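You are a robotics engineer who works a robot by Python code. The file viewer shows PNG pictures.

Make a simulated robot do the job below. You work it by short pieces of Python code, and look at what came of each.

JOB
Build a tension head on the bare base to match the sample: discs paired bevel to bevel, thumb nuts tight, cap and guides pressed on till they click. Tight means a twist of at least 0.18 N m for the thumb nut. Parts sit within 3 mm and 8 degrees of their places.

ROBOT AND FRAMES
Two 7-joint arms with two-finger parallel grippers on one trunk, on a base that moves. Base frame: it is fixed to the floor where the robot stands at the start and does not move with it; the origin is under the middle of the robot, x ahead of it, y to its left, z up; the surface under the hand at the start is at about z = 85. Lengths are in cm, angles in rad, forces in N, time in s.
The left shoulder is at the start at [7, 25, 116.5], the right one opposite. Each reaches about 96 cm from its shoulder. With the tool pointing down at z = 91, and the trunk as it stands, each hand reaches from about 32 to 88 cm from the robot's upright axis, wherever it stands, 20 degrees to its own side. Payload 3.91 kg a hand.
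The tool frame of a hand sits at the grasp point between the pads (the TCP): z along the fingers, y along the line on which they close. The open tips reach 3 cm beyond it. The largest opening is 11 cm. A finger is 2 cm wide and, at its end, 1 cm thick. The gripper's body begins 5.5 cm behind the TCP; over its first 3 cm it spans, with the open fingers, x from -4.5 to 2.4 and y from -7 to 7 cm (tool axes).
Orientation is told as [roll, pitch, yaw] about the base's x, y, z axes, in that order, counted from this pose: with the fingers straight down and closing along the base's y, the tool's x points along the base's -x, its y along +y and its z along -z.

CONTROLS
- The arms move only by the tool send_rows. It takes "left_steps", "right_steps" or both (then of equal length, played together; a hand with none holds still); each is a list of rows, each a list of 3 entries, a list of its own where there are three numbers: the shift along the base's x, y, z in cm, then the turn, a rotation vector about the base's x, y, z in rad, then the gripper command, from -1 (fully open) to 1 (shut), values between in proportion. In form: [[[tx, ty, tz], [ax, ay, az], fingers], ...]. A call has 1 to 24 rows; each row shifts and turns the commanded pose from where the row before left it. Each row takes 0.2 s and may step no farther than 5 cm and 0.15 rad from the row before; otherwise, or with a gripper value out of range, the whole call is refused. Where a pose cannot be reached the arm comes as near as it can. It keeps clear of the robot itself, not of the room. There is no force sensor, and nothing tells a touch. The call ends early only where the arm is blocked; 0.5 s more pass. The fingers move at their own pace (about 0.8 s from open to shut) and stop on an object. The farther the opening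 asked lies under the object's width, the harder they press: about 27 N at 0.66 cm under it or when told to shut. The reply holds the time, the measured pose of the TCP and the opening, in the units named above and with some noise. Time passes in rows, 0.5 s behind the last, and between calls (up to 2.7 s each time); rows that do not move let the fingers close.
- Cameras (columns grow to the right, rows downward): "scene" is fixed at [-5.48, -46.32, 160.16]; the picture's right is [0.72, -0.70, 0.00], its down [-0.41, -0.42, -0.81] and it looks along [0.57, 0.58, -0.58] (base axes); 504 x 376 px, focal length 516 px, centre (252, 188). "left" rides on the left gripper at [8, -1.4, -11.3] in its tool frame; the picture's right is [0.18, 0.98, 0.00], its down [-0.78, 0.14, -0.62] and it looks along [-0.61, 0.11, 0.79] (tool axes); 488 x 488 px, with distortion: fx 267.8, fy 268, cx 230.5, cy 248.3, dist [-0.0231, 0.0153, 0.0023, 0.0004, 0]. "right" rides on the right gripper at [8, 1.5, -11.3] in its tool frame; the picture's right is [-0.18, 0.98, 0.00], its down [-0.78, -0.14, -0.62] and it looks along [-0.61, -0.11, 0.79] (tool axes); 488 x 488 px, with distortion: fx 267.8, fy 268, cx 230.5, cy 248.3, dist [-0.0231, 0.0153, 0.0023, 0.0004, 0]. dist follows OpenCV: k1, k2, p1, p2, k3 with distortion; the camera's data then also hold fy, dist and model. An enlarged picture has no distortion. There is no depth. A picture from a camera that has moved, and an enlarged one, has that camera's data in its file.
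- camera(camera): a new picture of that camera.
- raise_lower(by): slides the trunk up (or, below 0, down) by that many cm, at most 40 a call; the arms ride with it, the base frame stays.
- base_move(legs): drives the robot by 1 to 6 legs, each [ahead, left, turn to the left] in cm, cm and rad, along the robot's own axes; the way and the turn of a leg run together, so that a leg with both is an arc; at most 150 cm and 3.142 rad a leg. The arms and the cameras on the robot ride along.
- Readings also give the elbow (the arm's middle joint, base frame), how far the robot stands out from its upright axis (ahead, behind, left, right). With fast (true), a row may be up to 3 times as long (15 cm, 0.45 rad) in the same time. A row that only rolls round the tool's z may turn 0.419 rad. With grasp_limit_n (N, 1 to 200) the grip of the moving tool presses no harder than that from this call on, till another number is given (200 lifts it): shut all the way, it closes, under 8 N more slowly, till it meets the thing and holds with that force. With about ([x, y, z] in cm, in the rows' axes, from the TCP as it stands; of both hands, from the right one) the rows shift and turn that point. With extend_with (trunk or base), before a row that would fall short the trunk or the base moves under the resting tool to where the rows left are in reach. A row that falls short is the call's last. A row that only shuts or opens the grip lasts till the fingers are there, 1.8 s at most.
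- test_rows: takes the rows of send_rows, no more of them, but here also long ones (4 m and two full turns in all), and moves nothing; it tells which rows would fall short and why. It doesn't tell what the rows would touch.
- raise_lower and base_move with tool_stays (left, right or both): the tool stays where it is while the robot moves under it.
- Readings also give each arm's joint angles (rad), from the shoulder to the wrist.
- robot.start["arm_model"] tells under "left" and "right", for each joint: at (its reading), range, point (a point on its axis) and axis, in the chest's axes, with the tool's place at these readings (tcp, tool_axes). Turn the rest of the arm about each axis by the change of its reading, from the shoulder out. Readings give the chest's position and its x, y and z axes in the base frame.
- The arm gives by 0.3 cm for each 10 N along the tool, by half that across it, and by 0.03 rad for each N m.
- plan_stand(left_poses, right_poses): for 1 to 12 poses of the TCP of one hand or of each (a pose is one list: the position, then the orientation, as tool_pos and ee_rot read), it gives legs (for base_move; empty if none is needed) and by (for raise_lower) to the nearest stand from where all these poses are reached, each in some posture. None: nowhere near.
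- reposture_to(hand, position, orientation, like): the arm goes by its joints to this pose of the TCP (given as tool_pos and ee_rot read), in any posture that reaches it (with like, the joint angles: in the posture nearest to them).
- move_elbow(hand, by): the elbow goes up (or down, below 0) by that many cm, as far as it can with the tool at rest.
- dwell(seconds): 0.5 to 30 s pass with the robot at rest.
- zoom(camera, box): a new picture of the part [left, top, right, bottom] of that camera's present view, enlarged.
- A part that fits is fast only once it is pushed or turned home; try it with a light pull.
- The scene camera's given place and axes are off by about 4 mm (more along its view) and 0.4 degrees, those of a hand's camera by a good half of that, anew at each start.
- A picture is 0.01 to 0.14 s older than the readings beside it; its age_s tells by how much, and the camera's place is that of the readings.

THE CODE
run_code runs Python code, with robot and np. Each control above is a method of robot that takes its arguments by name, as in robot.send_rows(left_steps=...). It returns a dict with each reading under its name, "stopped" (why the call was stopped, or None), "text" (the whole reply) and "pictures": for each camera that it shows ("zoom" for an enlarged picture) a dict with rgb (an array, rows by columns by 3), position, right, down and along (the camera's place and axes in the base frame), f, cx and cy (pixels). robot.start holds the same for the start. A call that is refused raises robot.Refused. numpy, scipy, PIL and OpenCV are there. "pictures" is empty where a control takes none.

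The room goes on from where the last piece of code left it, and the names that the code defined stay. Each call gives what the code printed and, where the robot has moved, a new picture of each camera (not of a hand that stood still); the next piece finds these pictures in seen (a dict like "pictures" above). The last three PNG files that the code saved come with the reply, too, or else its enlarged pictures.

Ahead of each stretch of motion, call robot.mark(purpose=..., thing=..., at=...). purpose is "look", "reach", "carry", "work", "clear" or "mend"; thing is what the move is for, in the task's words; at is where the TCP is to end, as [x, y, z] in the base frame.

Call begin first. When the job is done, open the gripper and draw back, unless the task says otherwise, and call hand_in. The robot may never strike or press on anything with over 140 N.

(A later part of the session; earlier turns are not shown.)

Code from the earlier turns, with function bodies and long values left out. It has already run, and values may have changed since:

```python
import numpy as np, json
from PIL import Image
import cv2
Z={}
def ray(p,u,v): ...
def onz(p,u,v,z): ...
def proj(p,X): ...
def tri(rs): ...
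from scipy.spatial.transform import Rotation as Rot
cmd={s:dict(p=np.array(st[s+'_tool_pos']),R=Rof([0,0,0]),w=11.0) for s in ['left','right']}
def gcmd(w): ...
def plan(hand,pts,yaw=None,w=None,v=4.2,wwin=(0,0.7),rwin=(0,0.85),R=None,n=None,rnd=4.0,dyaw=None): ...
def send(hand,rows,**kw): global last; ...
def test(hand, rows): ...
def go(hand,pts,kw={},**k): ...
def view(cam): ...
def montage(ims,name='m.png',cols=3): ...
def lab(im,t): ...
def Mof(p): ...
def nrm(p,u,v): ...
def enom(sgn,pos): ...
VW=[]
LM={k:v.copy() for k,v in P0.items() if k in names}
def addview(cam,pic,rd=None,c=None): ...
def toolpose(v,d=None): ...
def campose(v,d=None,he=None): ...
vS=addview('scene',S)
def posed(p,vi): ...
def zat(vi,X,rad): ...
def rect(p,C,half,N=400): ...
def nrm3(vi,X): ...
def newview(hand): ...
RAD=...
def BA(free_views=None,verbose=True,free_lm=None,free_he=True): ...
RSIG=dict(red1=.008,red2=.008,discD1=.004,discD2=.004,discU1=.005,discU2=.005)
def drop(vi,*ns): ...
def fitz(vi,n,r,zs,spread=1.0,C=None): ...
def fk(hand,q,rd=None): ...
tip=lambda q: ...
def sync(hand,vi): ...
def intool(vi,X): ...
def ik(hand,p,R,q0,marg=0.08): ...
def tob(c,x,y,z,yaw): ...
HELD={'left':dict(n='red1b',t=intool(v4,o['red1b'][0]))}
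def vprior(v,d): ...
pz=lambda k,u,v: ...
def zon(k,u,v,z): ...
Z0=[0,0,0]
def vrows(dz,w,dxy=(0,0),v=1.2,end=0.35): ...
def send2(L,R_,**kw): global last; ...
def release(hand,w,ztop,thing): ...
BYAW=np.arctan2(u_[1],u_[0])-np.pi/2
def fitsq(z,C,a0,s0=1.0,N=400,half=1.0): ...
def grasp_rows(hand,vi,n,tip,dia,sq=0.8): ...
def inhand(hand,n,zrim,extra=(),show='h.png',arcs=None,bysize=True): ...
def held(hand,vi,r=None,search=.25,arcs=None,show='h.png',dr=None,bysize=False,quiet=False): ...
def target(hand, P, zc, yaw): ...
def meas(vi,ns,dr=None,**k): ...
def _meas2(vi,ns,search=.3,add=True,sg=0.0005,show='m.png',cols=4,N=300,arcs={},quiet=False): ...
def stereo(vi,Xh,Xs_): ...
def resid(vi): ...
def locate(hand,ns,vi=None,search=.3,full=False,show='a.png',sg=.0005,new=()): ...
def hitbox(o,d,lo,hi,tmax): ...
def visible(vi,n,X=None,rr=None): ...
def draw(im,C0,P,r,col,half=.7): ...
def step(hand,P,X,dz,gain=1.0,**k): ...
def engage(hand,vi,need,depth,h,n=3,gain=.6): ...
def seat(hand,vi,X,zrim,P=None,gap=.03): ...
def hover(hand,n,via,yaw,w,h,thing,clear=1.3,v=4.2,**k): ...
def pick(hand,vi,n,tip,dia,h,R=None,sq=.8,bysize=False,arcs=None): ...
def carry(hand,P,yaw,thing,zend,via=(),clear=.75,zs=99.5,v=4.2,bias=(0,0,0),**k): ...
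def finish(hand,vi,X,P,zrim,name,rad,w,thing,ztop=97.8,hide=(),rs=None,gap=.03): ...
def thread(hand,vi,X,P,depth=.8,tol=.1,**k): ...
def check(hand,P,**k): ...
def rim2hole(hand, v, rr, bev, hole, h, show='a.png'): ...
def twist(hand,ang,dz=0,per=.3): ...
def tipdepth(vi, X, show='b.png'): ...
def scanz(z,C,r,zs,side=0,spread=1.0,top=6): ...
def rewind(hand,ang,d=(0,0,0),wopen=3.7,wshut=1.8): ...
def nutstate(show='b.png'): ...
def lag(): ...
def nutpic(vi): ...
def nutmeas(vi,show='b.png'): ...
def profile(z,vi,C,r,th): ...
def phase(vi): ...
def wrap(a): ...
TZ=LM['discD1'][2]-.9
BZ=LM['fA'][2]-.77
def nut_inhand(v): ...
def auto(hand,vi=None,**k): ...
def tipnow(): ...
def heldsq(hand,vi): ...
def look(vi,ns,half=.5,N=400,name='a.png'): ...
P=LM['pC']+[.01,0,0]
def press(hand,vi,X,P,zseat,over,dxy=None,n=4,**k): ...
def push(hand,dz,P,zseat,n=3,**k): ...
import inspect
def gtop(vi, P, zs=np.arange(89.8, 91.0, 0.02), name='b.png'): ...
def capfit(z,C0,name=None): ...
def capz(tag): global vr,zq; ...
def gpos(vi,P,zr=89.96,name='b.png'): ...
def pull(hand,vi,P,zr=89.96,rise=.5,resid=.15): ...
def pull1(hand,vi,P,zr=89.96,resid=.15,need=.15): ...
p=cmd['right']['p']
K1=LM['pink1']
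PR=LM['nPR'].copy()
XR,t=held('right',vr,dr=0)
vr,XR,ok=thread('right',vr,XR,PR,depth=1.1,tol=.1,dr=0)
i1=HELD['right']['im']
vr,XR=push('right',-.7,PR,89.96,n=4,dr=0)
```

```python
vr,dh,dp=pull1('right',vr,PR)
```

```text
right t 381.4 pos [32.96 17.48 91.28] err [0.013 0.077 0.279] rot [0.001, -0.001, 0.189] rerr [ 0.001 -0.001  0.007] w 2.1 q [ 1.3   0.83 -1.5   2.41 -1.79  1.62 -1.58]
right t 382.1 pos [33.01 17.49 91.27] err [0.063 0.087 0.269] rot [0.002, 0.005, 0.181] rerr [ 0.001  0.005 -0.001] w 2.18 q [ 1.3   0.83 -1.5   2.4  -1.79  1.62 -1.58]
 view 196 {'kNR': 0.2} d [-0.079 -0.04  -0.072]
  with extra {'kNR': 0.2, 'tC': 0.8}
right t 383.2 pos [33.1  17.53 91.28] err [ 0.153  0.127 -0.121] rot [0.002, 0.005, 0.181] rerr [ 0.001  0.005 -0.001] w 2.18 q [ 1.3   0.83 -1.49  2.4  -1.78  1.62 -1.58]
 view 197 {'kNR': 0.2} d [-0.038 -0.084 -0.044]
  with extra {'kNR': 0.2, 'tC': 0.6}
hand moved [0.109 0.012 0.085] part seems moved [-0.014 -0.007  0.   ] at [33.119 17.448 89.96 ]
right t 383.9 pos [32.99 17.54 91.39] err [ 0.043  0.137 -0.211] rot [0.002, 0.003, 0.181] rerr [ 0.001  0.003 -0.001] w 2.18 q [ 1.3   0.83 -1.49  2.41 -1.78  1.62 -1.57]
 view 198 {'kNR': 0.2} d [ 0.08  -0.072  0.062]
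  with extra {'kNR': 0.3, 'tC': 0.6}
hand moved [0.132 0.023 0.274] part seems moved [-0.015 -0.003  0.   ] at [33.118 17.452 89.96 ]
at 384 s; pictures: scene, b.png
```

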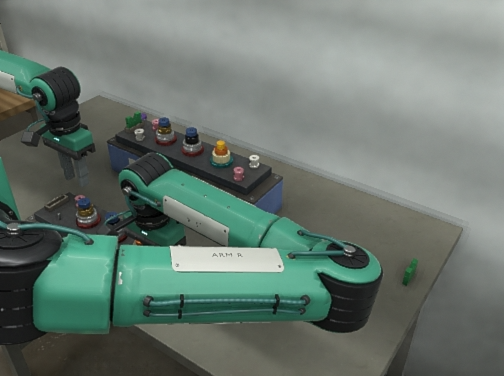

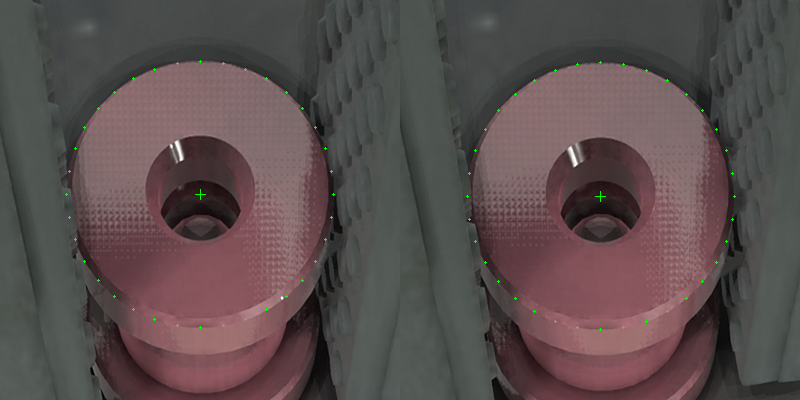

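```python
za=robot.zoom(camera='scene',box=[386,253,434,289])['pictures']['zoom']; za['vi']=vS
zb=robot.zoom(camera='scene',box=[112,104,160,140])['pictures']['zoom']; zb['vi']=vS
zs_=robot.zoom(camera='scene',box=[34,184,82,220])['pictures']['zoom']; zs_['vi']=vS
Z['gp']=za; Z['gs']=zb; Z['sl']=zs_
up=lambda z:np.array(Image.fromarray(z['rgb']).resize((1008,752),Image.LANCZOS))
Image.fromarray(up(za)).save('a.png'); Image.fromarray(up(zb)).save('b.png'); Image.fromarray(Z['l3']['rgb']).resize((976,976),Image.LANCZOS).save('c.png')
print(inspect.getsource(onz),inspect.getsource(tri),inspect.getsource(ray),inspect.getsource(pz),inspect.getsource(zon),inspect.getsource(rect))
print({k:(Z[k].get('vi'),Z[k]['rgb'].shape) for k in ['l3','s3','s5','r1','b3','sa','slot1','slot2']})
```

```text
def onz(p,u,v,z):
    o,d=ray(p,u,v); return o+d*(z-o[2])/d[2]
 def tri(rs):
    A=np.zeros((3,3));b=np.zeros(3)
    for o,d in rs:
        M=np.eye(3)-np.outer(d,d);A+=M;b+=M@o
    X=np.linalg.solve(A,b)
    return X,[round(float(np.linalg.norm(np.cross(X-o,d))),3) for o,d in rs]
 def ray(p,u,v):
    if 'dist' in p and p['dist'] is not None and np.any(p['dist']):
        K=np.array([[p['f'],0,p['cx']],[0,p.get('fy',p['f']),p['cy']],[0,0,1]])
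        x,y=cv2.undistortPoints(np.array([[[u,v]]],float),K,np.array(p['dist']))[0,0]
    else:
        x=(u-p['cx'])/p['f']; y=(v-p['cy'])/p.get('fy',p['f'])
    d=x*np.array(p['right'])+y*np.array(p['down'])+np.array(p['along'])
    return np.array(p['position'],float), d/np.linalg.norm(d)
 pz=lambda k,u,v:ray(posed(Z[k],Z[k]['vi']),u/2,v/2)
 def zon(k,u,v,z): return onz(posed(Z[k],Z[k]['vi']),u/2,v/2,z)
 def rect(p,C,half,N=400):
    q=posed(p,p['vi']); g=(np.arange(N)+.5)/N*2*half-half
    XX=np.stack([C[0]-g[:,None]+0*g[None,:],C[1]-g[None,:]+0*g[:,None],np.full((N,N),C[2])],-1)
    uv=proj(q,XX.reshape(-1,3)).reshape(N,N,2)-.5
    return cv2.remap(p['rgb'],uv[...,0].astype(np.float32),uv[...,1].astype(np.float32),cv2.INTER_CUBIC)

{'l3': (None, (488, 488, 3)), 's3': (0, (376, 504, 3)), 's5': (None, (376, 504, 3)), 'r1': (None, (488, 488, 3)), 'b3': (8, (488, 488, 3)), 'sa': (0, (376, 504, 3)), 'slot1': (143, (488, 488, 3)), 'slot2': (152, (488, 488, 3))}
at 384 s; pictures: a.png, b.png, c.png
```

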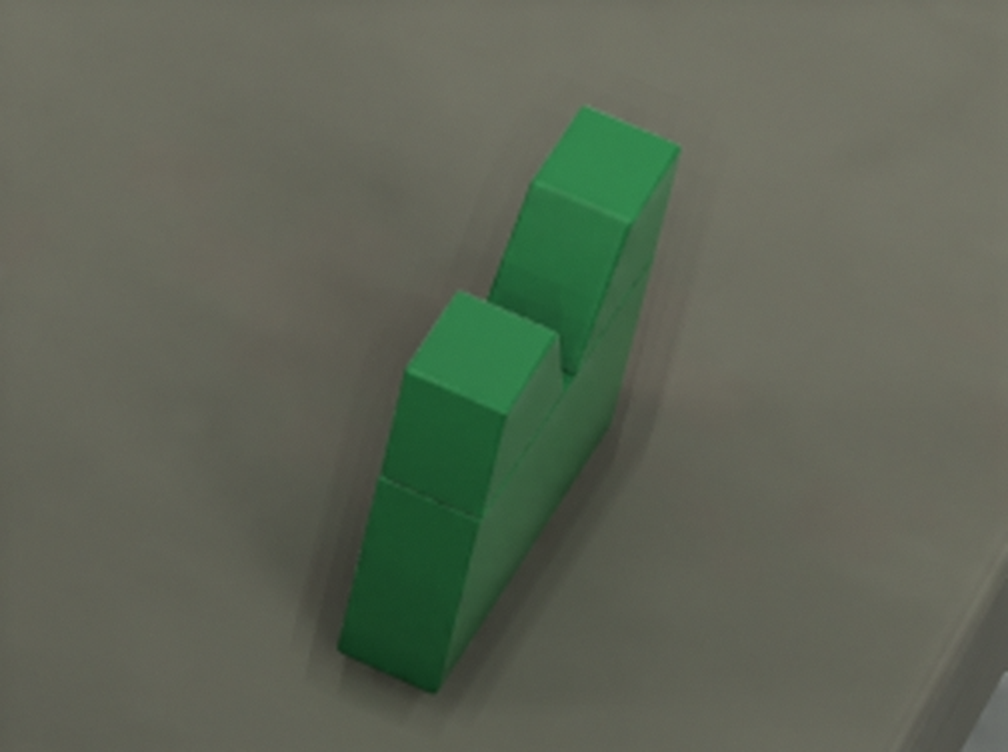

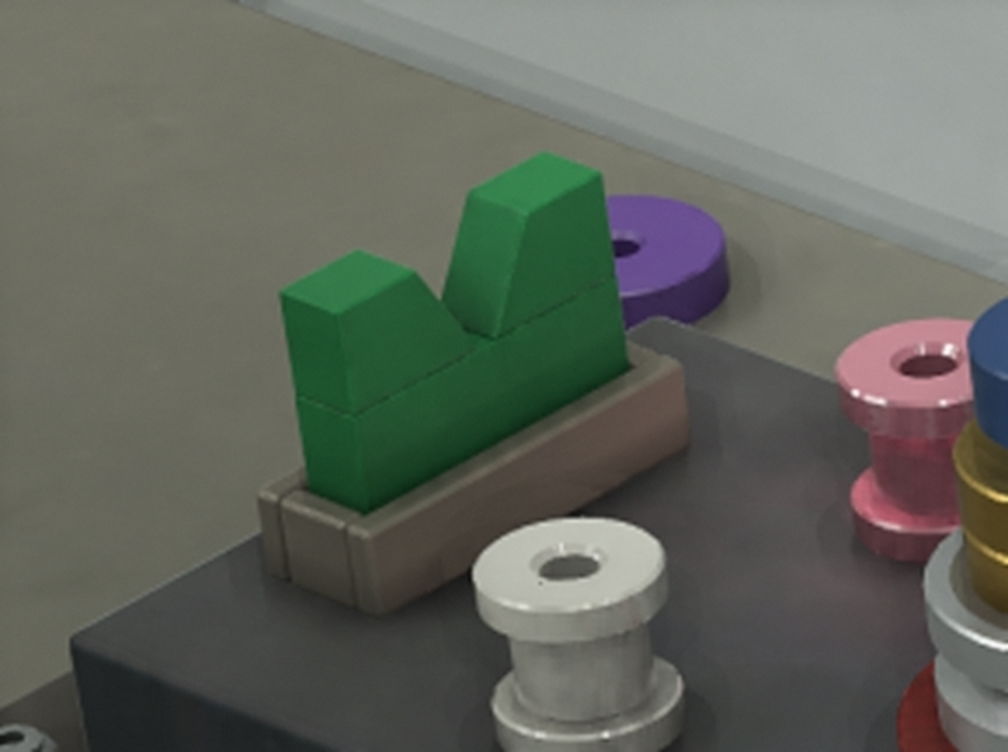

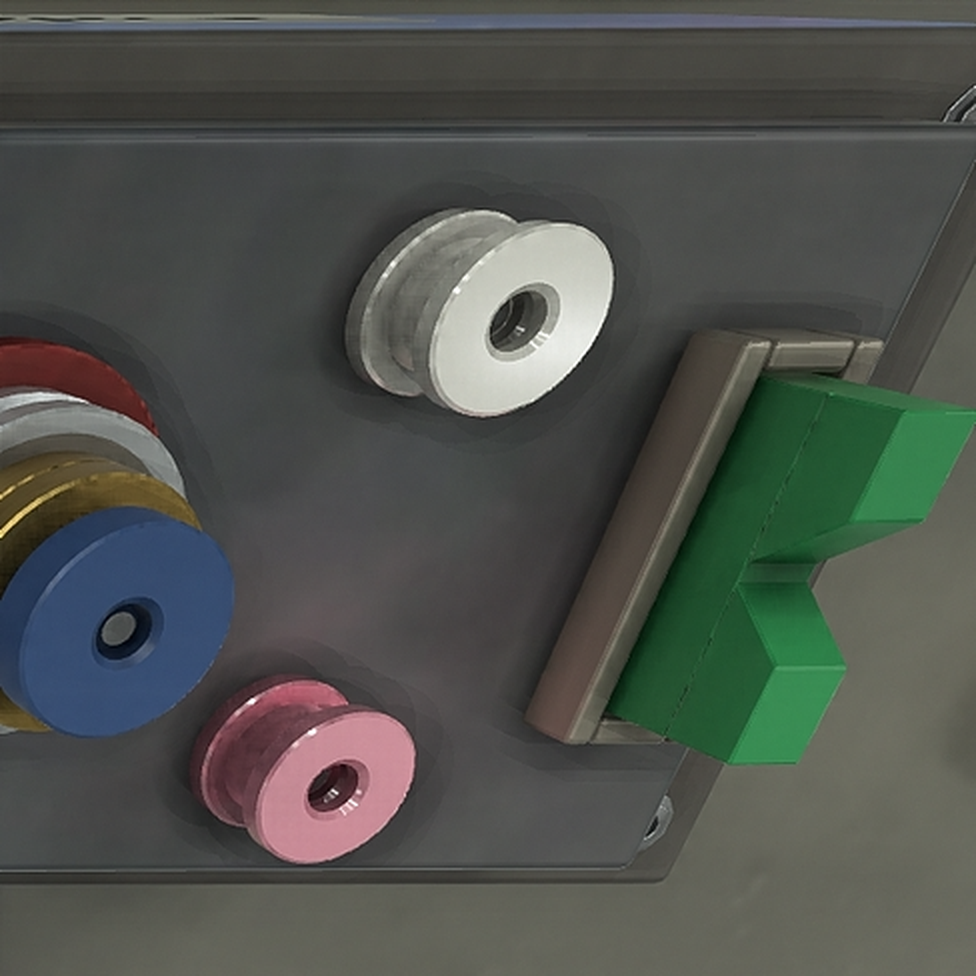

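```python
def onplane(k,u,v,P0,n):
    o,d=pz(k,u,v); return o+d*((P0-o)@n)/(d@n)
# loose plate
A=zon('gp',437,693,TZ); B=zon('gp',611,425,TZ); C=zon('gp',338,650,TZ)
ex=(B-A)/np.linalg.norm(B-A); n=np.array([-ex[1],ex[0],0]); print(A,B,C,'len',np.linalg.norm(B-A),'yaw',np.arctan2(ex[1],ex[0]),'thick',(C-A)@n,(C-A)@ex)
for nm,(u,v) in dict(seamN=(482,519),topN=(506,415),topNi=(559,334),topFi=(629,222),topF=(681,149),seamF=(645,277),notch=(575,374)).items():
    X=onplane('gp',u,v,A,n); print(nm,round((X-A)@ex,2),round(X[2]-TZ,2))
# sample: face plane through the slot wall's foot
Bs=LM['SwhiteL'][2]-2.16; print(Bs)
A2=zon('gs',385,616,Bs); B2=zon('gs',691,443,Bs); e2=(B2-A2)/np.linalg.norm(B2-A2); n2=np.array([-e2[1],e2[0],0]); print(A2,B2,np.linalg.norm(B2-A2),np.arctan2(e2[1],e2[0]))
for nm,(u,v) in dict(seamN=(355,413),topN=(338,315),topNi=(414,272),topFi=(526,214),topF=(601,172),seamF=(613,280),notchN=(473,347),notchF=(495,337)).items():
    X=onplane('gs',u,v,A2+.36*n2,n2); print(nm,round((X-A2)@e2,2),round(X[2]-Bs,2))
print('wall top',onplane('gs',372,538,A2,n2)[2]-Bs,onplane('gs',684,372,A2,n2)[2]-Bs)
Image.fromarray(Z['slot2']['rgb']).resize((976,976),Image.LANCZOS).save('a.png')
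Image.fromarray(up(Z['sl'])).save('b.png')
```

```text
[ 67.275 -16.517  84.81 ] [ 71.569 -15.807  84.81 ] [ 67.094 -15.561  84.81 ] len 4.35237133787267 yaw 0.16402411524126728 thick 0.9730136207862703 -0.02265659045029941
seamN 0.05 2.26
topN -0.03 3.67
topNi 1.25 3.69
topFi 2.92 3.82
topF 4.29 3.7
seamF 4.17 2.12
notch 2.3 2.33
95.86066943235953
[52.986 55.258 95.861] [58.069 56.235 95.861] 5.17550616771598 0.1897719104309682
seamN 0.33 2.47
topN 0.3 3.78
topNi 1.54 3.8
topFi 3.39 3.78
topF 4.65 3.8
seamF 4.61 2.37
notchN 2.27 2.49
notchF 2.64 2.46
wall top 1.062189060568656 0.9589839259217428
at 384 s; pictures: a.png, b.png
```

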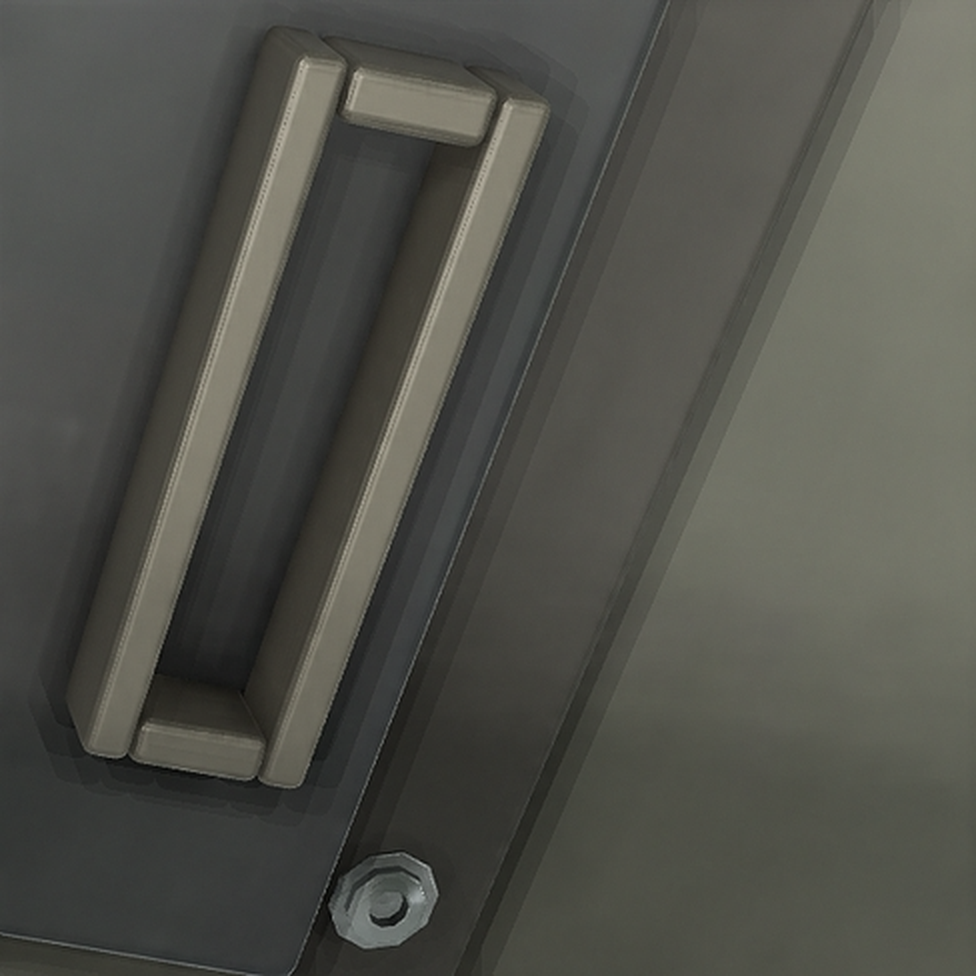

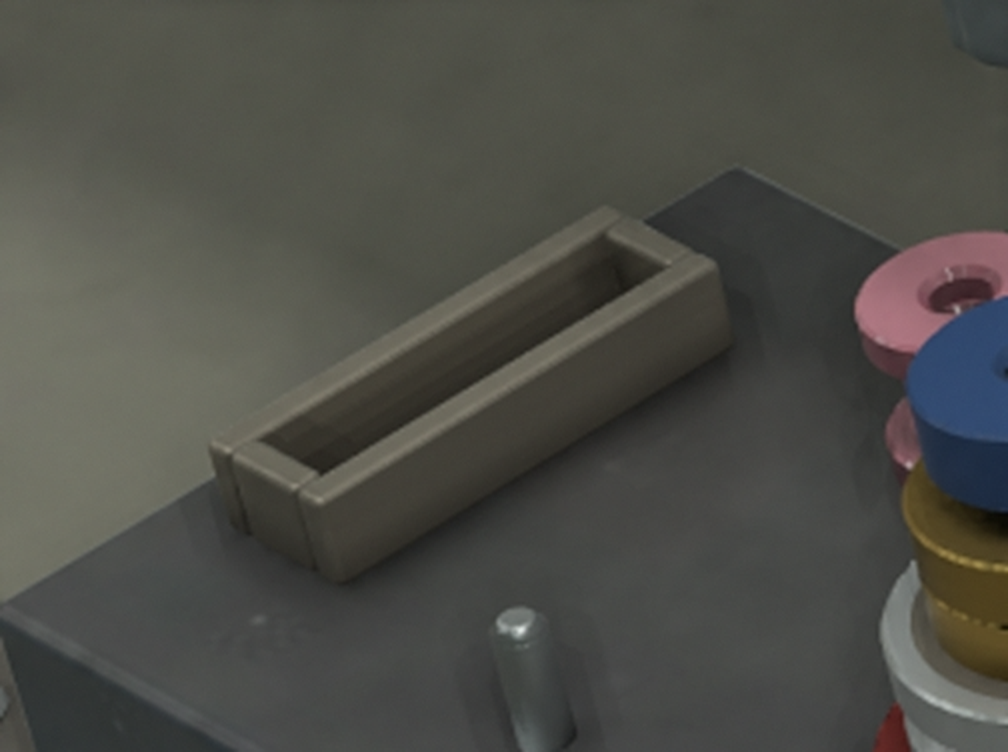

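```python
Rb=Rot.from_euler('z',BYAW).as_matrix()
def rect2(p,C,hx,hy,yaw,k=150):
    q=posed(p,p['vi']); R=Rot.from_euler('z',yaw).as_matrix(); gx=hx-(np.arange(int(2*hx*k))+.5)/k; gy=hy-(np.arange(int(2*hy*k))+.5)/k
    XX=np.asarray(C)+gx[:,None,None]*R[:,0]+gy[None,:,None]*R[:,1]
    uv=proj(q,XX.reshape(-1,3)).reshape(len(gx),len(gy),2)-.5
    return cv2.remap(p['rgb'],uv[...,0].astype(np.float32),uv[...,1].astype(np.float32),cv2.INTER_CUBIC)
def grid(im,hx,hy,k,xs,ys,col=(255,0,0)):
    im=im.copy()
    for x in xs:
        for c in range(0,im.shape[1],10): im[int(round((hx-x)*k-.5)),c:c+2]=col
    for y in ys:
        for r in range(0,im.shape[0],10): im[r:r+2,int(round((hy-y)*k-.5))]=col
    return im
pts={'a':[('slot1',311,80),('slot2',303,60),('sl',316,500)],'b':[('slot1',551,124),('slot2',543,106),('sl',216,443)]}
for n_,o in pts.items(): print(n_,tri([pz(*a) for a in o]))
mid=(LM['nPL']+LM['nWL'])/2; SC=np.r_[(mid+Rb[:,1]*6.5)[:2],BZ+1.1]; print(mid,SC)
ims=[grid(np.clip(rect2(Z[k],SC,3.1,1.5,BYAW).astype(float)*1.6,0,255).astype(np.uint8),3.1,1.5,150,[-2.25,2.25],[-.55,.55]) for k in ('slot1','slot2','sl')]
Image.fromarray(np.hstack(ims)).save('a.png')
```

```text
a (array([27.362, 50.572, 89.023]), [0.009, 0.018, 0.026])
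b (array([27.044, 52.32 , 88.992]), [0.016, 0.009, 0.024])
[30.633 47.207 89.425] [29.455 53.599 88.901]
at 384 s; pictures: a.png
```

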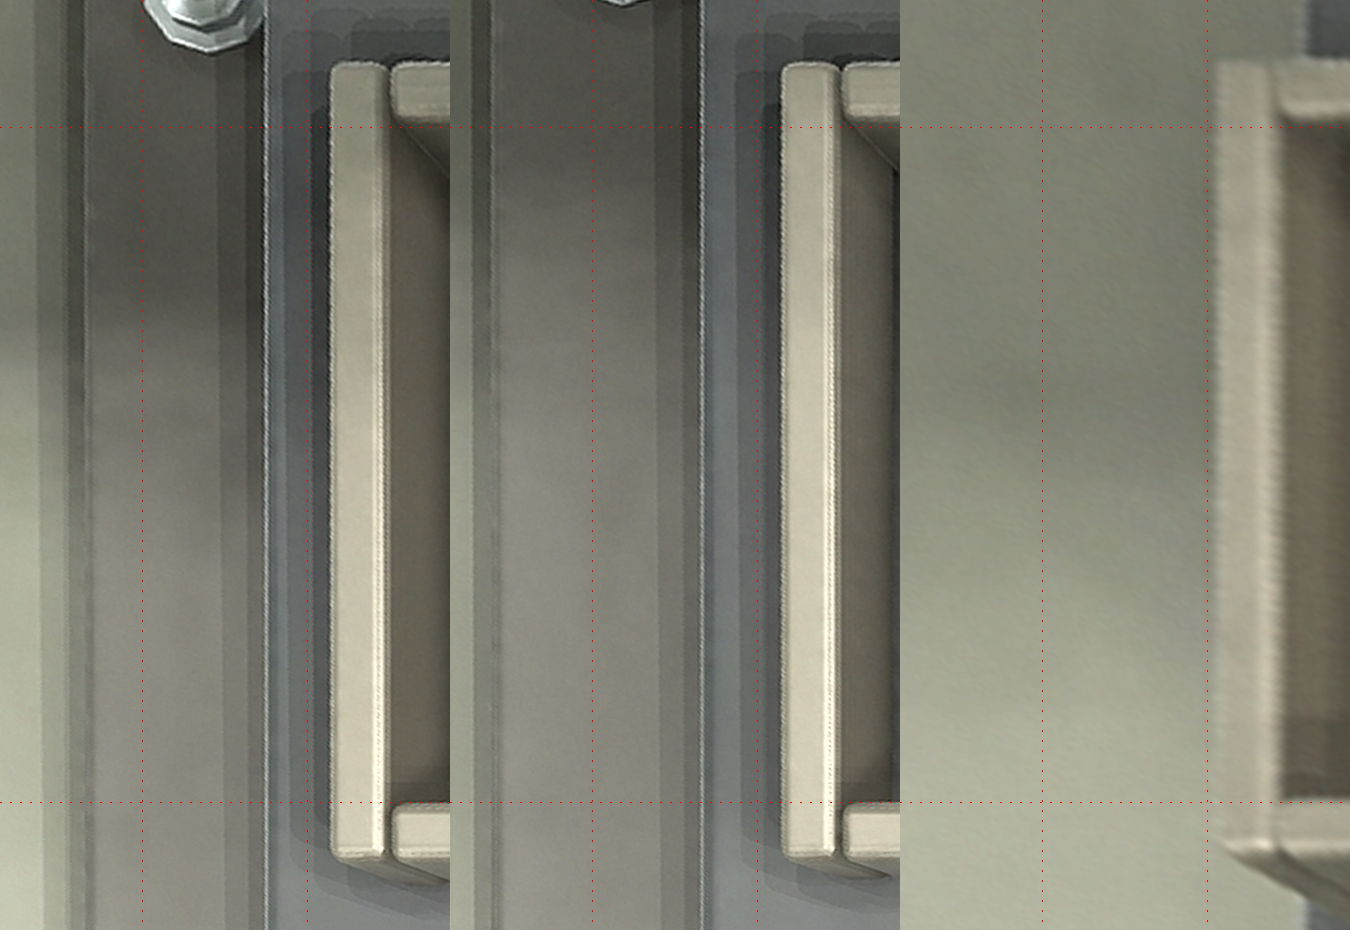

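```python
SC=np.r_[(mid+Rb[:,1]*4.8)[:2],88.96]; print(SC)
ims=[grid(np.clip(rect2(Z[k],SC,3.1,1.5,BYAW).astype(float)*1.6,0,255).astype(np.uint8),3.1,1.5,150,[-2.28,2.28,-2.68,2.68],[-.58,.58,-.98,.98]) for k in ('slot1','slot2','sl')]
Image.fromarray(np.hstack(ims)).save('a.png')
```

```text
[29.763 51.927 88.96 ]
at 384 s; pictures: a.png
```

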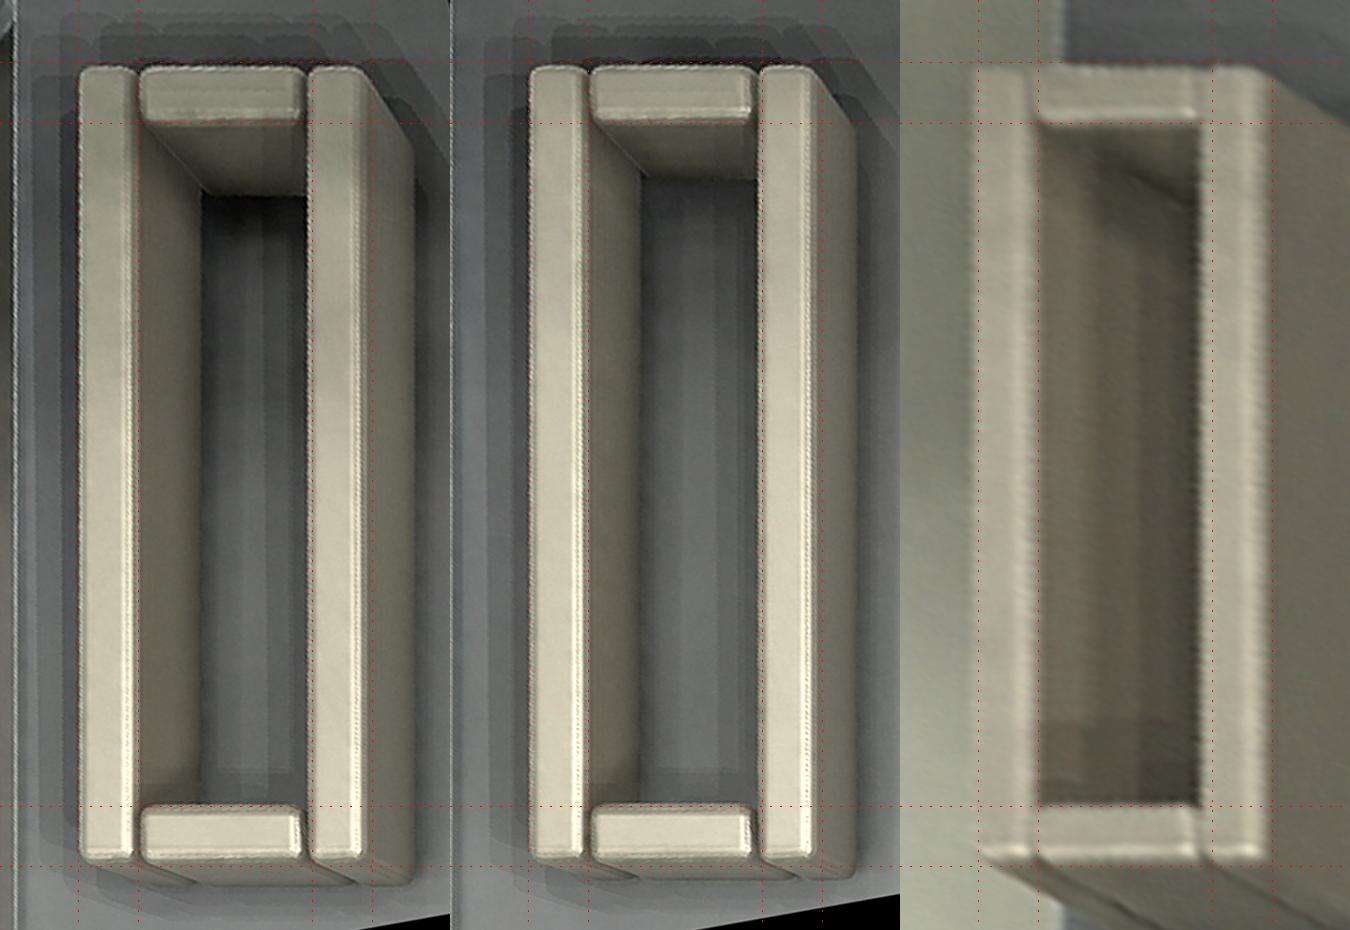

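```python
SC=np.r_[(mid+Rb[:,1]*4.813)[:2],89.0]; GP=A+ex*2.2+n*.5; GY=0.164; print(SC,GP)
sync('right',vr); p=cmd['right']['p']; pl=cmd['left']['p']; W2=LM['white2']
R_=plan('right',[[p[0],p[1],97.5],[GP[0],GP[1],98],[GP[0],GP[1],92.9]],yaw=GY,w=3.6,v=4.4,rnd=4)
for r_ in R_: r_[2]=gcmd(3.6)
L_=plan('left',[[W2[0],W2[1],97.0],[W2[0],W2[1],91.3]],yaw=BYAW,w=3.6,v=4.2,rnd=4,n=len(R_))
print(len(R_),len(L_),pl)
print(robot.test_rows(right_steps=R_,left_steps=L_)['text'])
d1=np.r_[GP[:2],89.4]-p; d2=np.r_[SC[:2],92.4]-np.r_[GP[:2],89.4]
print(robot.test_rows(right_steps=[[[0,0,8],Z0,0],[(d1-[0,0,8]).tolist(),[0,0,GY-BYAW],0]])['text'])
print(robot.plan_stand(right_poses=[[*SC[:2],92.4,0,0,BYAW],[*SC[:2],100,0,0,BYAW],[*GP[:2],89.4,0,0,GY]]))
```

```text
[29.761 51.94  89.   ] [ 69.364 -15.665  84.81 ]
16 16 [33.613 47.774 97.5  ]
every row is in reach
every row is in reach
{'stopped': None, 'text': 'legs: [[15.0, 0.0, 0.0]]\nby: 0.0', 'legs': [[15.0, 0.0, 0.0]], 'by': 0.0, 'pictures': {}}
at 384 s; pictures: scene
```

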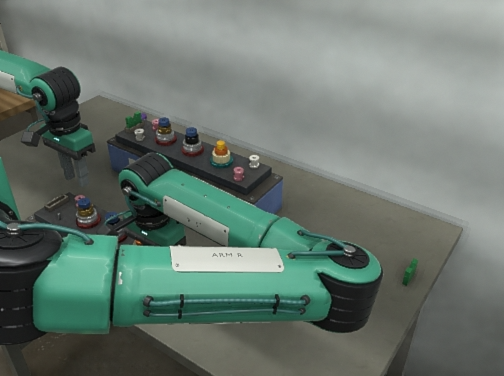

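```python
print(robot.plan_stand(right_poses=[[*SC[:2],92.4,0,0,BYAW],[*SC[:2],100,0,0,BYAW]])['text'])
print(robot.plan_stand(right_poses=[[*GP[:2],89.4,0,0,GY]])['text'])
d1=np.r_[GP[:2],89.4]-p
Rr=[[[0,0,8],Z0,0],[(d1-[0,0,8]).tolist(),[0,0,GY-BYAW],0],[[0,0,10],Z0,0],[(np.r_[SC[:2],99.4]-np.r_[GP[:2],99.4]).tolist(),[0,0,BYAW-GY],0],[[0,0,-7],Z0,0]]
Ll=[[[0,0,5],Z0,0],[[-3,32,0],Z0,0],[Z0,Z0,0],[Z0,Z0,0],[Z0,Z0,0]]
print(robot.test_rows(right_steps=Rr,left_steps=Ll)['text'])
```

```text
legs: [[15.0, 0.0, 0.0]]
by: 0.0
legs: [[7.5, 0.0, 0.0]]
by: 0.0
every row is in reach
at 384 s; pictures: scene
```

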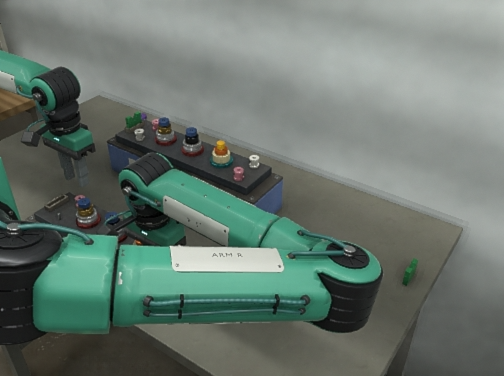

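```python
robot.mark(purpose='clear',thing='pink guide',at=[33.1,17.5,97.5])
send('right',[[Z0,Z0,gcmd(3.6)]],grasp_limit_n=200); HELD['right']=None; EXTRA={}
robot.mark(purpose='reach',thing='white guide and green guide plate',at=[45.4,38.2,88.2])
send2(L_,R_)
vl=auto('left',new=['white2']); print(toolpose(VW[vl])[0],LM['white2'])
```

```text
right t 384.5 pos [33.03 17.37 91.42] err [-0.063 -0.08   0.024] rot [0.002, 0.003, 0.181] rerr [ 0.001  0.003 -0.001] w 3.57 q [ 1.3   0.83 -1.49  2.41 -1.78  1.62 -1.57]
left t 388.9 pos [45.42 37.91 91.31] err [ 0.031 -0.302  0.01 ] rot [-0.002, 0.001, 0.179] rerr [-0.002  0.001 -0.003] w 3.56 q [ 1.54  0.38 -1.68  1.79 -1.63  1.46 -1.73]
right t 388.9 pos [ 69.28 -15.62  93.36] err [-0.084  0.045  0.46 ] rot [-0.003, 0.004, 0.163] rerr [-0.004  0.003 -0.001] w 3.57 q [ 1.4   1.02 -1.38  1.16 -1.67  1.58 -2.99]
 view 199 {} d [-0.001 -0.059  0.04 ]
white2 d [ 0.064 -0.037  0.   ] r 1.097
[45.365 37.892 91.331] [45.388 38.213 86.967]
at 389 s; pictures: scene, right, left, n.png
```

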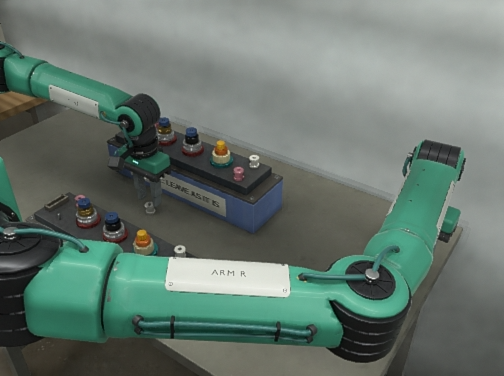

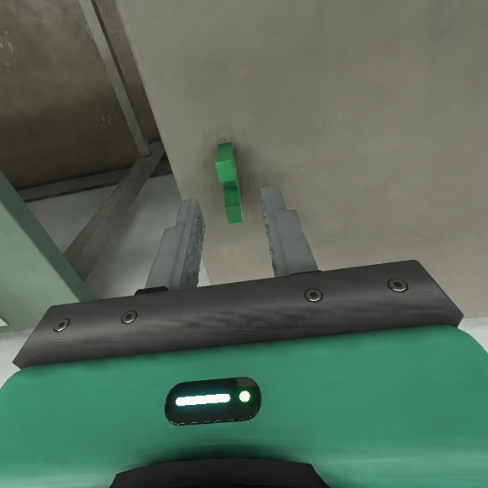

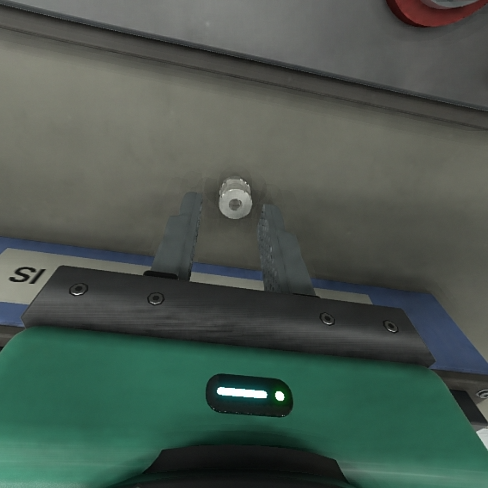

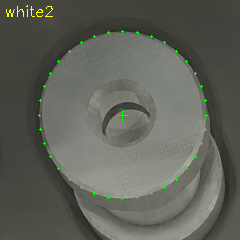

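```python
za=robot.zoom(camera='scene',box=[62,186,166,264])['pictures']['zoom']; za['vi']=vS
zb=robot.zoom(camera='scene',box=[150,110,254,188])['pictures']['zoom']; zb['vi']=vS
zc=robot.zoom(camera='scene',box=[124,222,164,252])['pictures']['zoom']; zc['vi']=vS
Image.fromarray(up(za)).save('a.png'); Image.fromarray(up(zb)).save('b.png'); Image.fromarray(up(zc)).save('c.png')
print('cap',scanz(zc,P,.896,np.arange(91.2,93.6,.01),spread=.7)); print('ring',scanz(zc,LM['oC'],1.496,np.arange(90.2,92,.01),spread=.7))
```

```text
cap [(91.42, 0.2), (91.56, 0.62), (91.69, 0.63), (92.49, 0.5), (92.57, 0.5), (93.0, 0.45)]
ring [(90.4, 0.46), (90.59, 0.17), (91.4, 0.44), (91.5, 0.29), (91.79, 0.14), (91.9, 0.16)]
at 389 s; pictures: a.png, b.png, c.png
```

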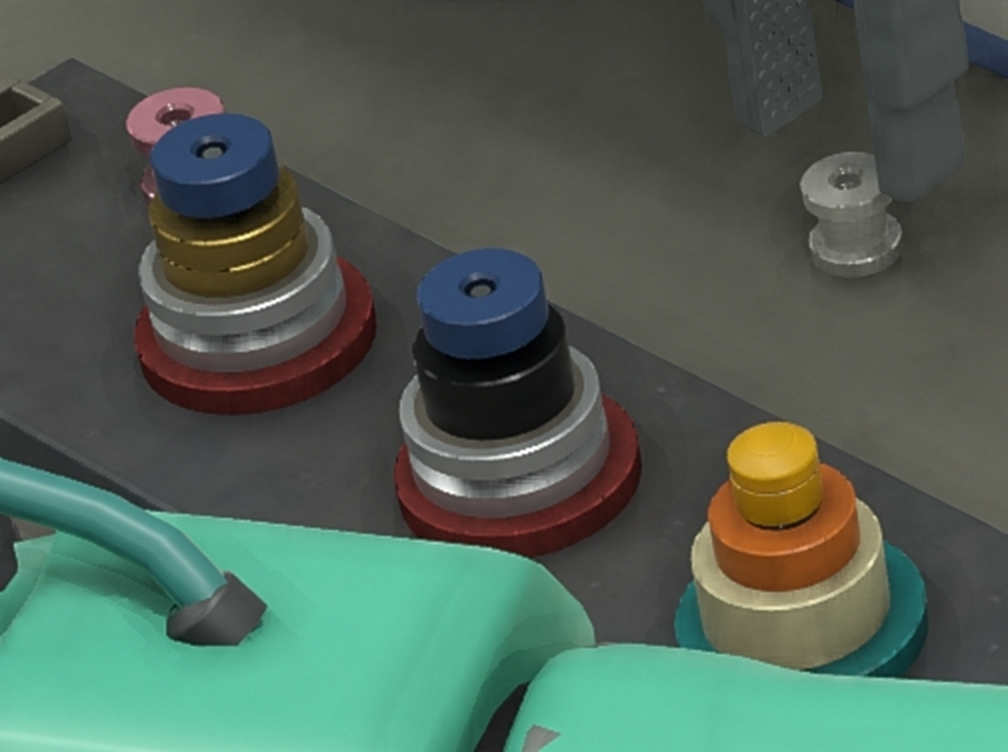

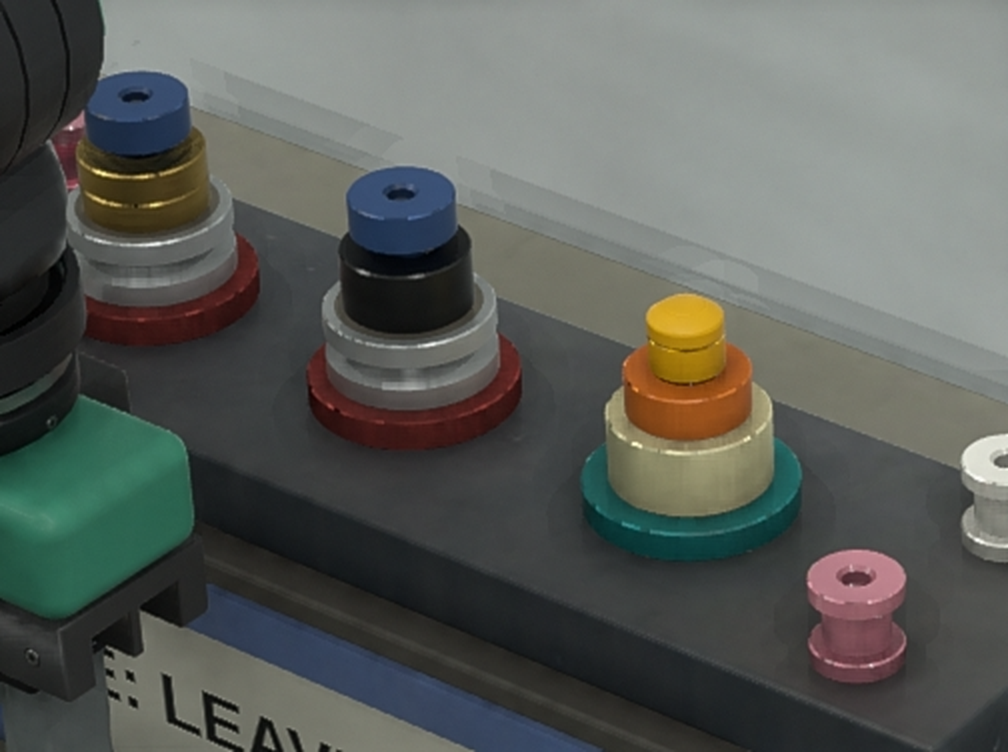

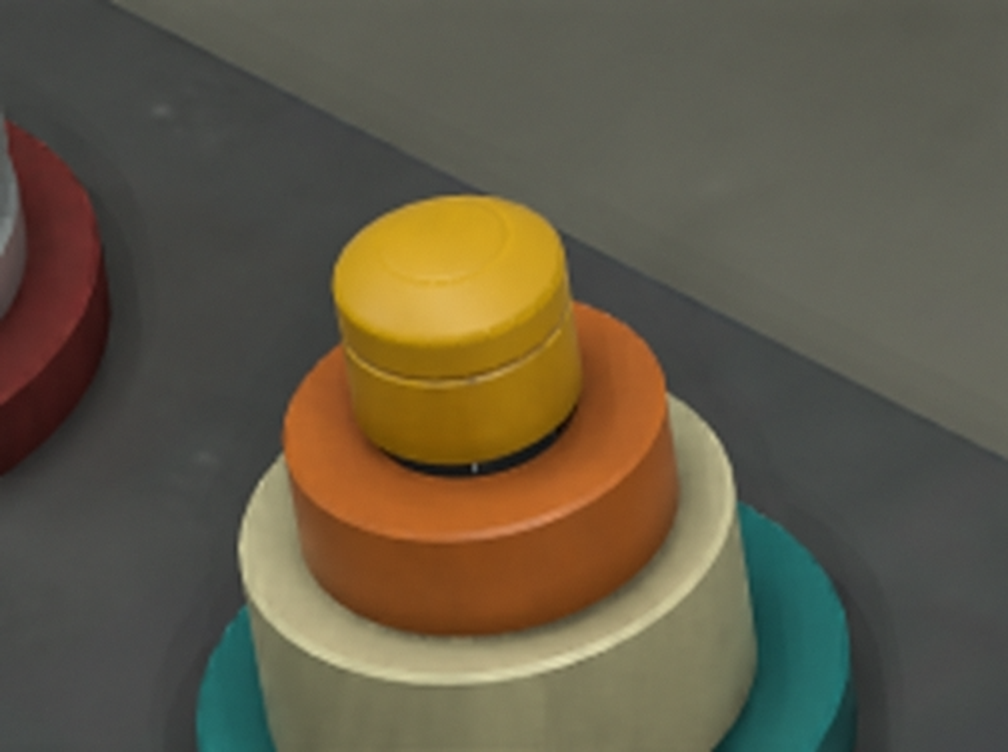

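```python
robot.mark(purpose='reach',thing='white guide',at=[45.4,38.2,88.2])
vl=pick('left',vl,'white2',.38,2.2,2.16); RAD['white2']=1.1
print(toolpose(VW[vl])[0],HELD['left']['t']); i1=HELD['left']['im']
assert np.linalg.norm(HELD['left']['t'][:2])<.35
print(rim2hole('left',vl,1.1,.06,.43,2.2) if False else '')
```

```text
left t 390.7 pos [45.41 38.35 88.17] err [ 0.022  0.137 -0.02 ] rot [0.002, 0.006, 0.177] rerr [ 0.001  0.006 -0.005] w 2.09 q [ 1.49  0.38 -1.71  1.77 -1.67  1.42 -1.74]
held white2 world [45.355 38.321 86.967] tool [0.076 0.007 1.231] moved [0.082 0.008 0.   ] r 1.099 dz by size -0.066
grip ok True tips over table 0.39
[45.437 38.327 88.197] [0.076 0.007 1.231]
at 391 s; pictures: scene, left, h.png
```

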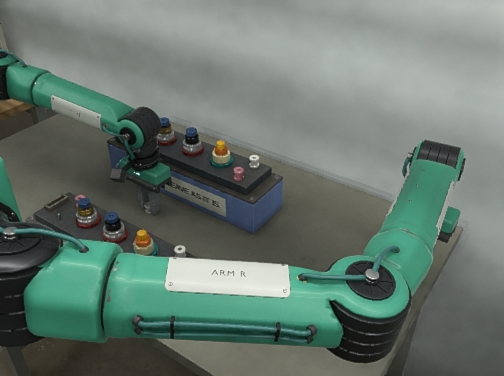

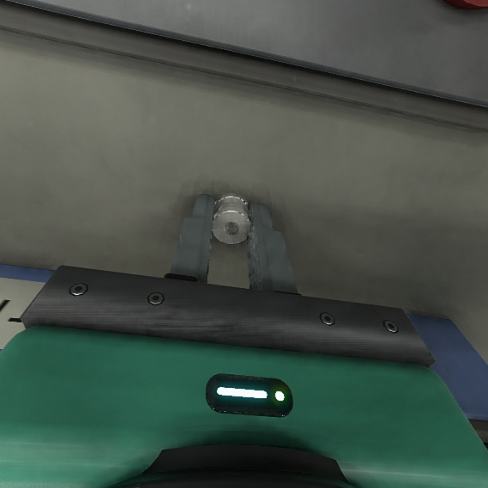

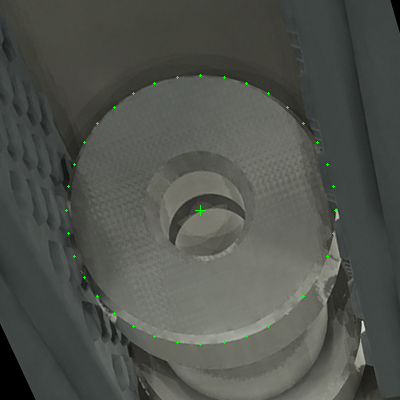

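```python
PL=LM['nWL'].copy()
carry('left',PL,BYAW,'white guide',89.96,zs=98.0,via=[[35.0,46.5,98.0]])
EXTRA={'kNL':(None,.001),'fA':((-1.0,1.0),.001)}
vl=auto('left'); XL,t=held('left',vl,dr=0); print('off',PL-XL); HELD['left']['t']=t
print({n:round(visible(vl,n),2) for n in ['kNL','kFL','pA','pB','fA','fB']})
look(vl,['kNL'],half=.7,N=300,name='b.png')
```

```text
left t 393.1 pos [27.72 46.83 93.4 ] err [-0.039  0.154 -0.166] rot [0.002, 0.006, 0.177] rerr [ 0.001  0.006 -0.005] w 2.1 q [ 1.57  0.74 -1.69  2.39 -1.66  1.49 -1.49]
 view 201 {'kNL': 0.2} d [-0.088 -0.033  0.002]
  with extra {'kNL': 0.7, 'fA': 0.4}
held white2 world [27.553 46.771 92.203] tool [0.075 0.006 1.231] moved [-0.001 -0.    -0.   ] r 1.100 dz by size 0.000
off [ 0.13  -0.103 -2.778]
{'kNL': np.float64(1.0), 'kFL': np.float64(0.0), 'pA': np.float64(0.0), 'pB': np.float64(0.0), 'fA': np.float64(0.75), 'fB': np.float64(0.58)}
at 393 s; pictures: scene, left, a.png, h.png, b.png
```

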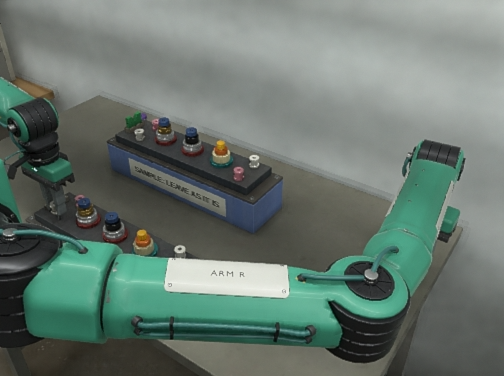

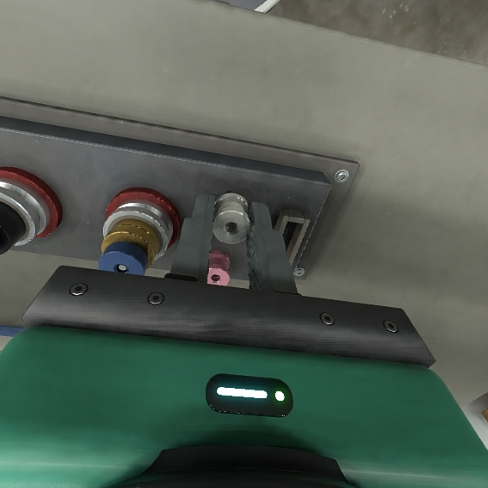

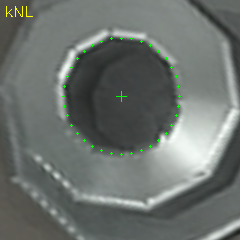

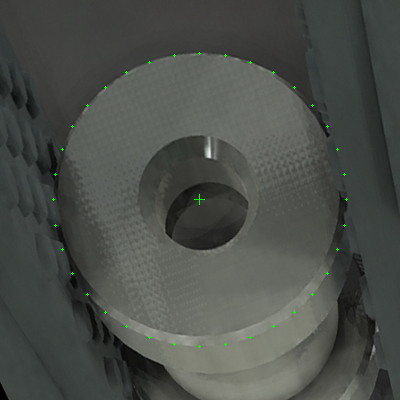

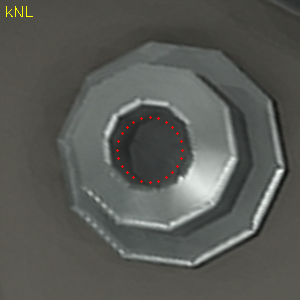

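```python
EXTRA={'kNL':(None,.001),'fA':((-1.0,1.0),.001),'fB':((-.7,.7),.001)}
vl=auto('left',vi=vl,show=None); XL,t=held('left',vl,dr=0); print('off',PL-XL); assert np.linalg.norm((PL-XL)[:2])<.25
sync('left',vl); vl,XL,ok=thread('left',vl,XL,PL,depth=1.1,tol=.1,dr=0)
print(ok,PL-XL); assert ok
robot.mark(purpose='work',thing='white guide',at=[27.8,46.7,91.2])
vl,XL=press('left',vl,XL,PL,89.96,.25,n=2,dr=0); print(toolpose(VW[vl])[0],cmd['left']['p']); i1=HELD['left']['im']
vl,XL=push('left',-.7,PL,89.96,n=4,dr=0); print(toolpose(VW[vl])[0],cmd['left']['p']); montage([i1,HELD['left']['im']],'a.png')
```

```text
view 201 {'fA': 0.5, 'kNL': 0.4} d [-0.094 -0.052  0.039]
  with extra {'kNL': 0.7, 'fA': 0.3, 'fB': 0.6}
held white2 world [27.548 46.767 92.225] tool [0.075 0.006 1.231] moved [-0.  0. -0.] r 1.100 dz by size 0.000
off [ 0.135 -0.099 -2.8  ]
left t 394.0 pos [27.85 46.65 93.15] err [ 0.126 -0.055  0.085] rot [0.002, 0.006, 0.177] rerr [ 0.001  0.006 -0.005] w 2.1 q [ 1.57  0.74 -1.7   2.39 -1.66  1.48 -1.49]
 view 202 {'kNL': 0.2} d [-0.069  0.016  0.035]
  with extra {'kNL': 0.4, 'fA': 0.4, 'fB': 0.6}
  asked [ 0.094 -0.069 -0.39 ] got [ 0.146 -0.13  -0.229] off [-0.011  0.031 -2.571] slip [0. 0. 0.]
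left t 395.2 pos [27.89 46.57 91.97] err [ 0.119 -0.089  0.255] rot [0.002, 0.006, 0.177] rerr [ 0.001  0.006 -0.005] w 2.1 q [ 1.54  0.74 -1.72  2.38 -1.7   1.47 -1.5 ]
 view 203 {'kNL': 0.2} d [0.076 0.056 0.024]
  with extra {'kNL': 1.8, 'fA': 8.6, 'fB': 0.9}
held white2 world [27.846 46.638 90.879] tool [0.075 0.007 1.231] moved [-0.  0.  0.] r 1.100 dz by size 0.000
off [-0.163  0.03  -1.454] short 0.39
False [-0.163  0.03  -1.454]
Traceback (most recent call last):
  File "code177", line 4, in <module>
    print(ok,PL-XL); assert ok
                            ^^
AssertionError
at 395 s; pictures: scene, left, h.png
```

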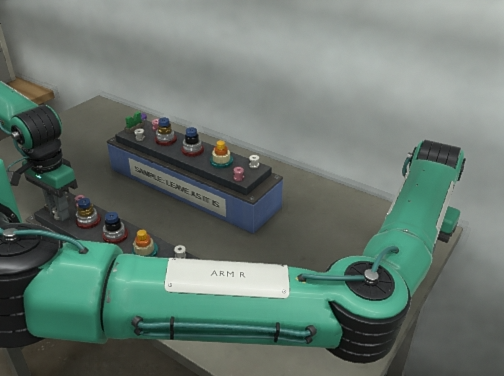

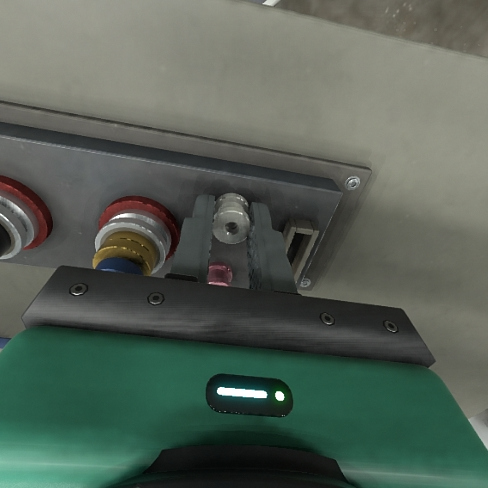

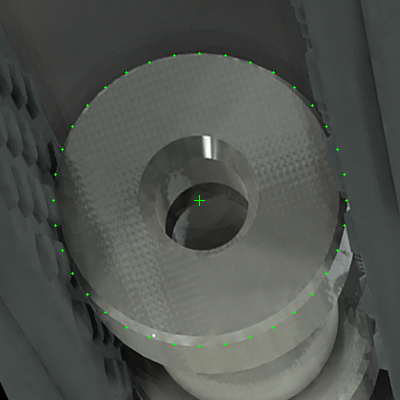

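```python
def auto3(hand,vi=None):
    vi=auto(hand,vi,show=None); r=resid(vi)
    if max(r.values())>2.5:
        for f,(sp,sg_) in EXTRA.items():
            if sp is None: continue
            a=np.arctan2(*(campose(VW[vi])[0]-LM[f])[[1,0]]); rs=RSIG.pop(f,None)
            meas(vi,[f],search=.25,dr=0,show=None,quiet=True,arcs={f:[(a+sp[0],a+sp[1])]},sg=sg_)
            if rs: RSIG[f]=rs
        BA(free_views=[vi],free_lm=[],free_he=False,verbose=False); print('  again',{k:round(v,1) for k,v in resid(vi).items()})
    return vi
vl=auto3('left',vl); XL,t=held('left',vl,dr=0); print(PL-XL,toolpose(VW[vl])[0],cmd['left']['p'])
ims=[]
for f in ('fA','fB'):
    z=zat(vl,LM[f],RAD[f]+.5); im=rect(z,LM[f],RAD[f]+.4,500).copy(); k=250/(RAD[f]+.4)
    for t_ in np.linspace(0,6.28,60): cv2.circle(im,(int(250+RAD[f]*k*np.sin(t_)),int(250+RAD[f]*k*np.cos(t_))),1,(0,255,0),-1)
    ims.append(im)
montage(ims,'a.png')
```

```text
 drop fA 8.6
 view 203 {'fB': 0.8, 'kNL': 0.4} d [0.012 0.102 0.134]
  with extra {'kNL': 2.3, 'fA': 7.3, 'fB': 0.8}
  again {'kNL': 2.4, 'fA': 1.9, 'fB': 3.7}
held white2 world [27.822 46.58  91.065] tool [0.075 0.007 1.231] moved [-0.  0. -0.] r 1.100 dz by size 0.000
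[-0.139  0.088 -1.641] [27.903 46.589 92.296] [27.771 46.659 91.715]
at 395 s; pictures: h.png, a.png
```

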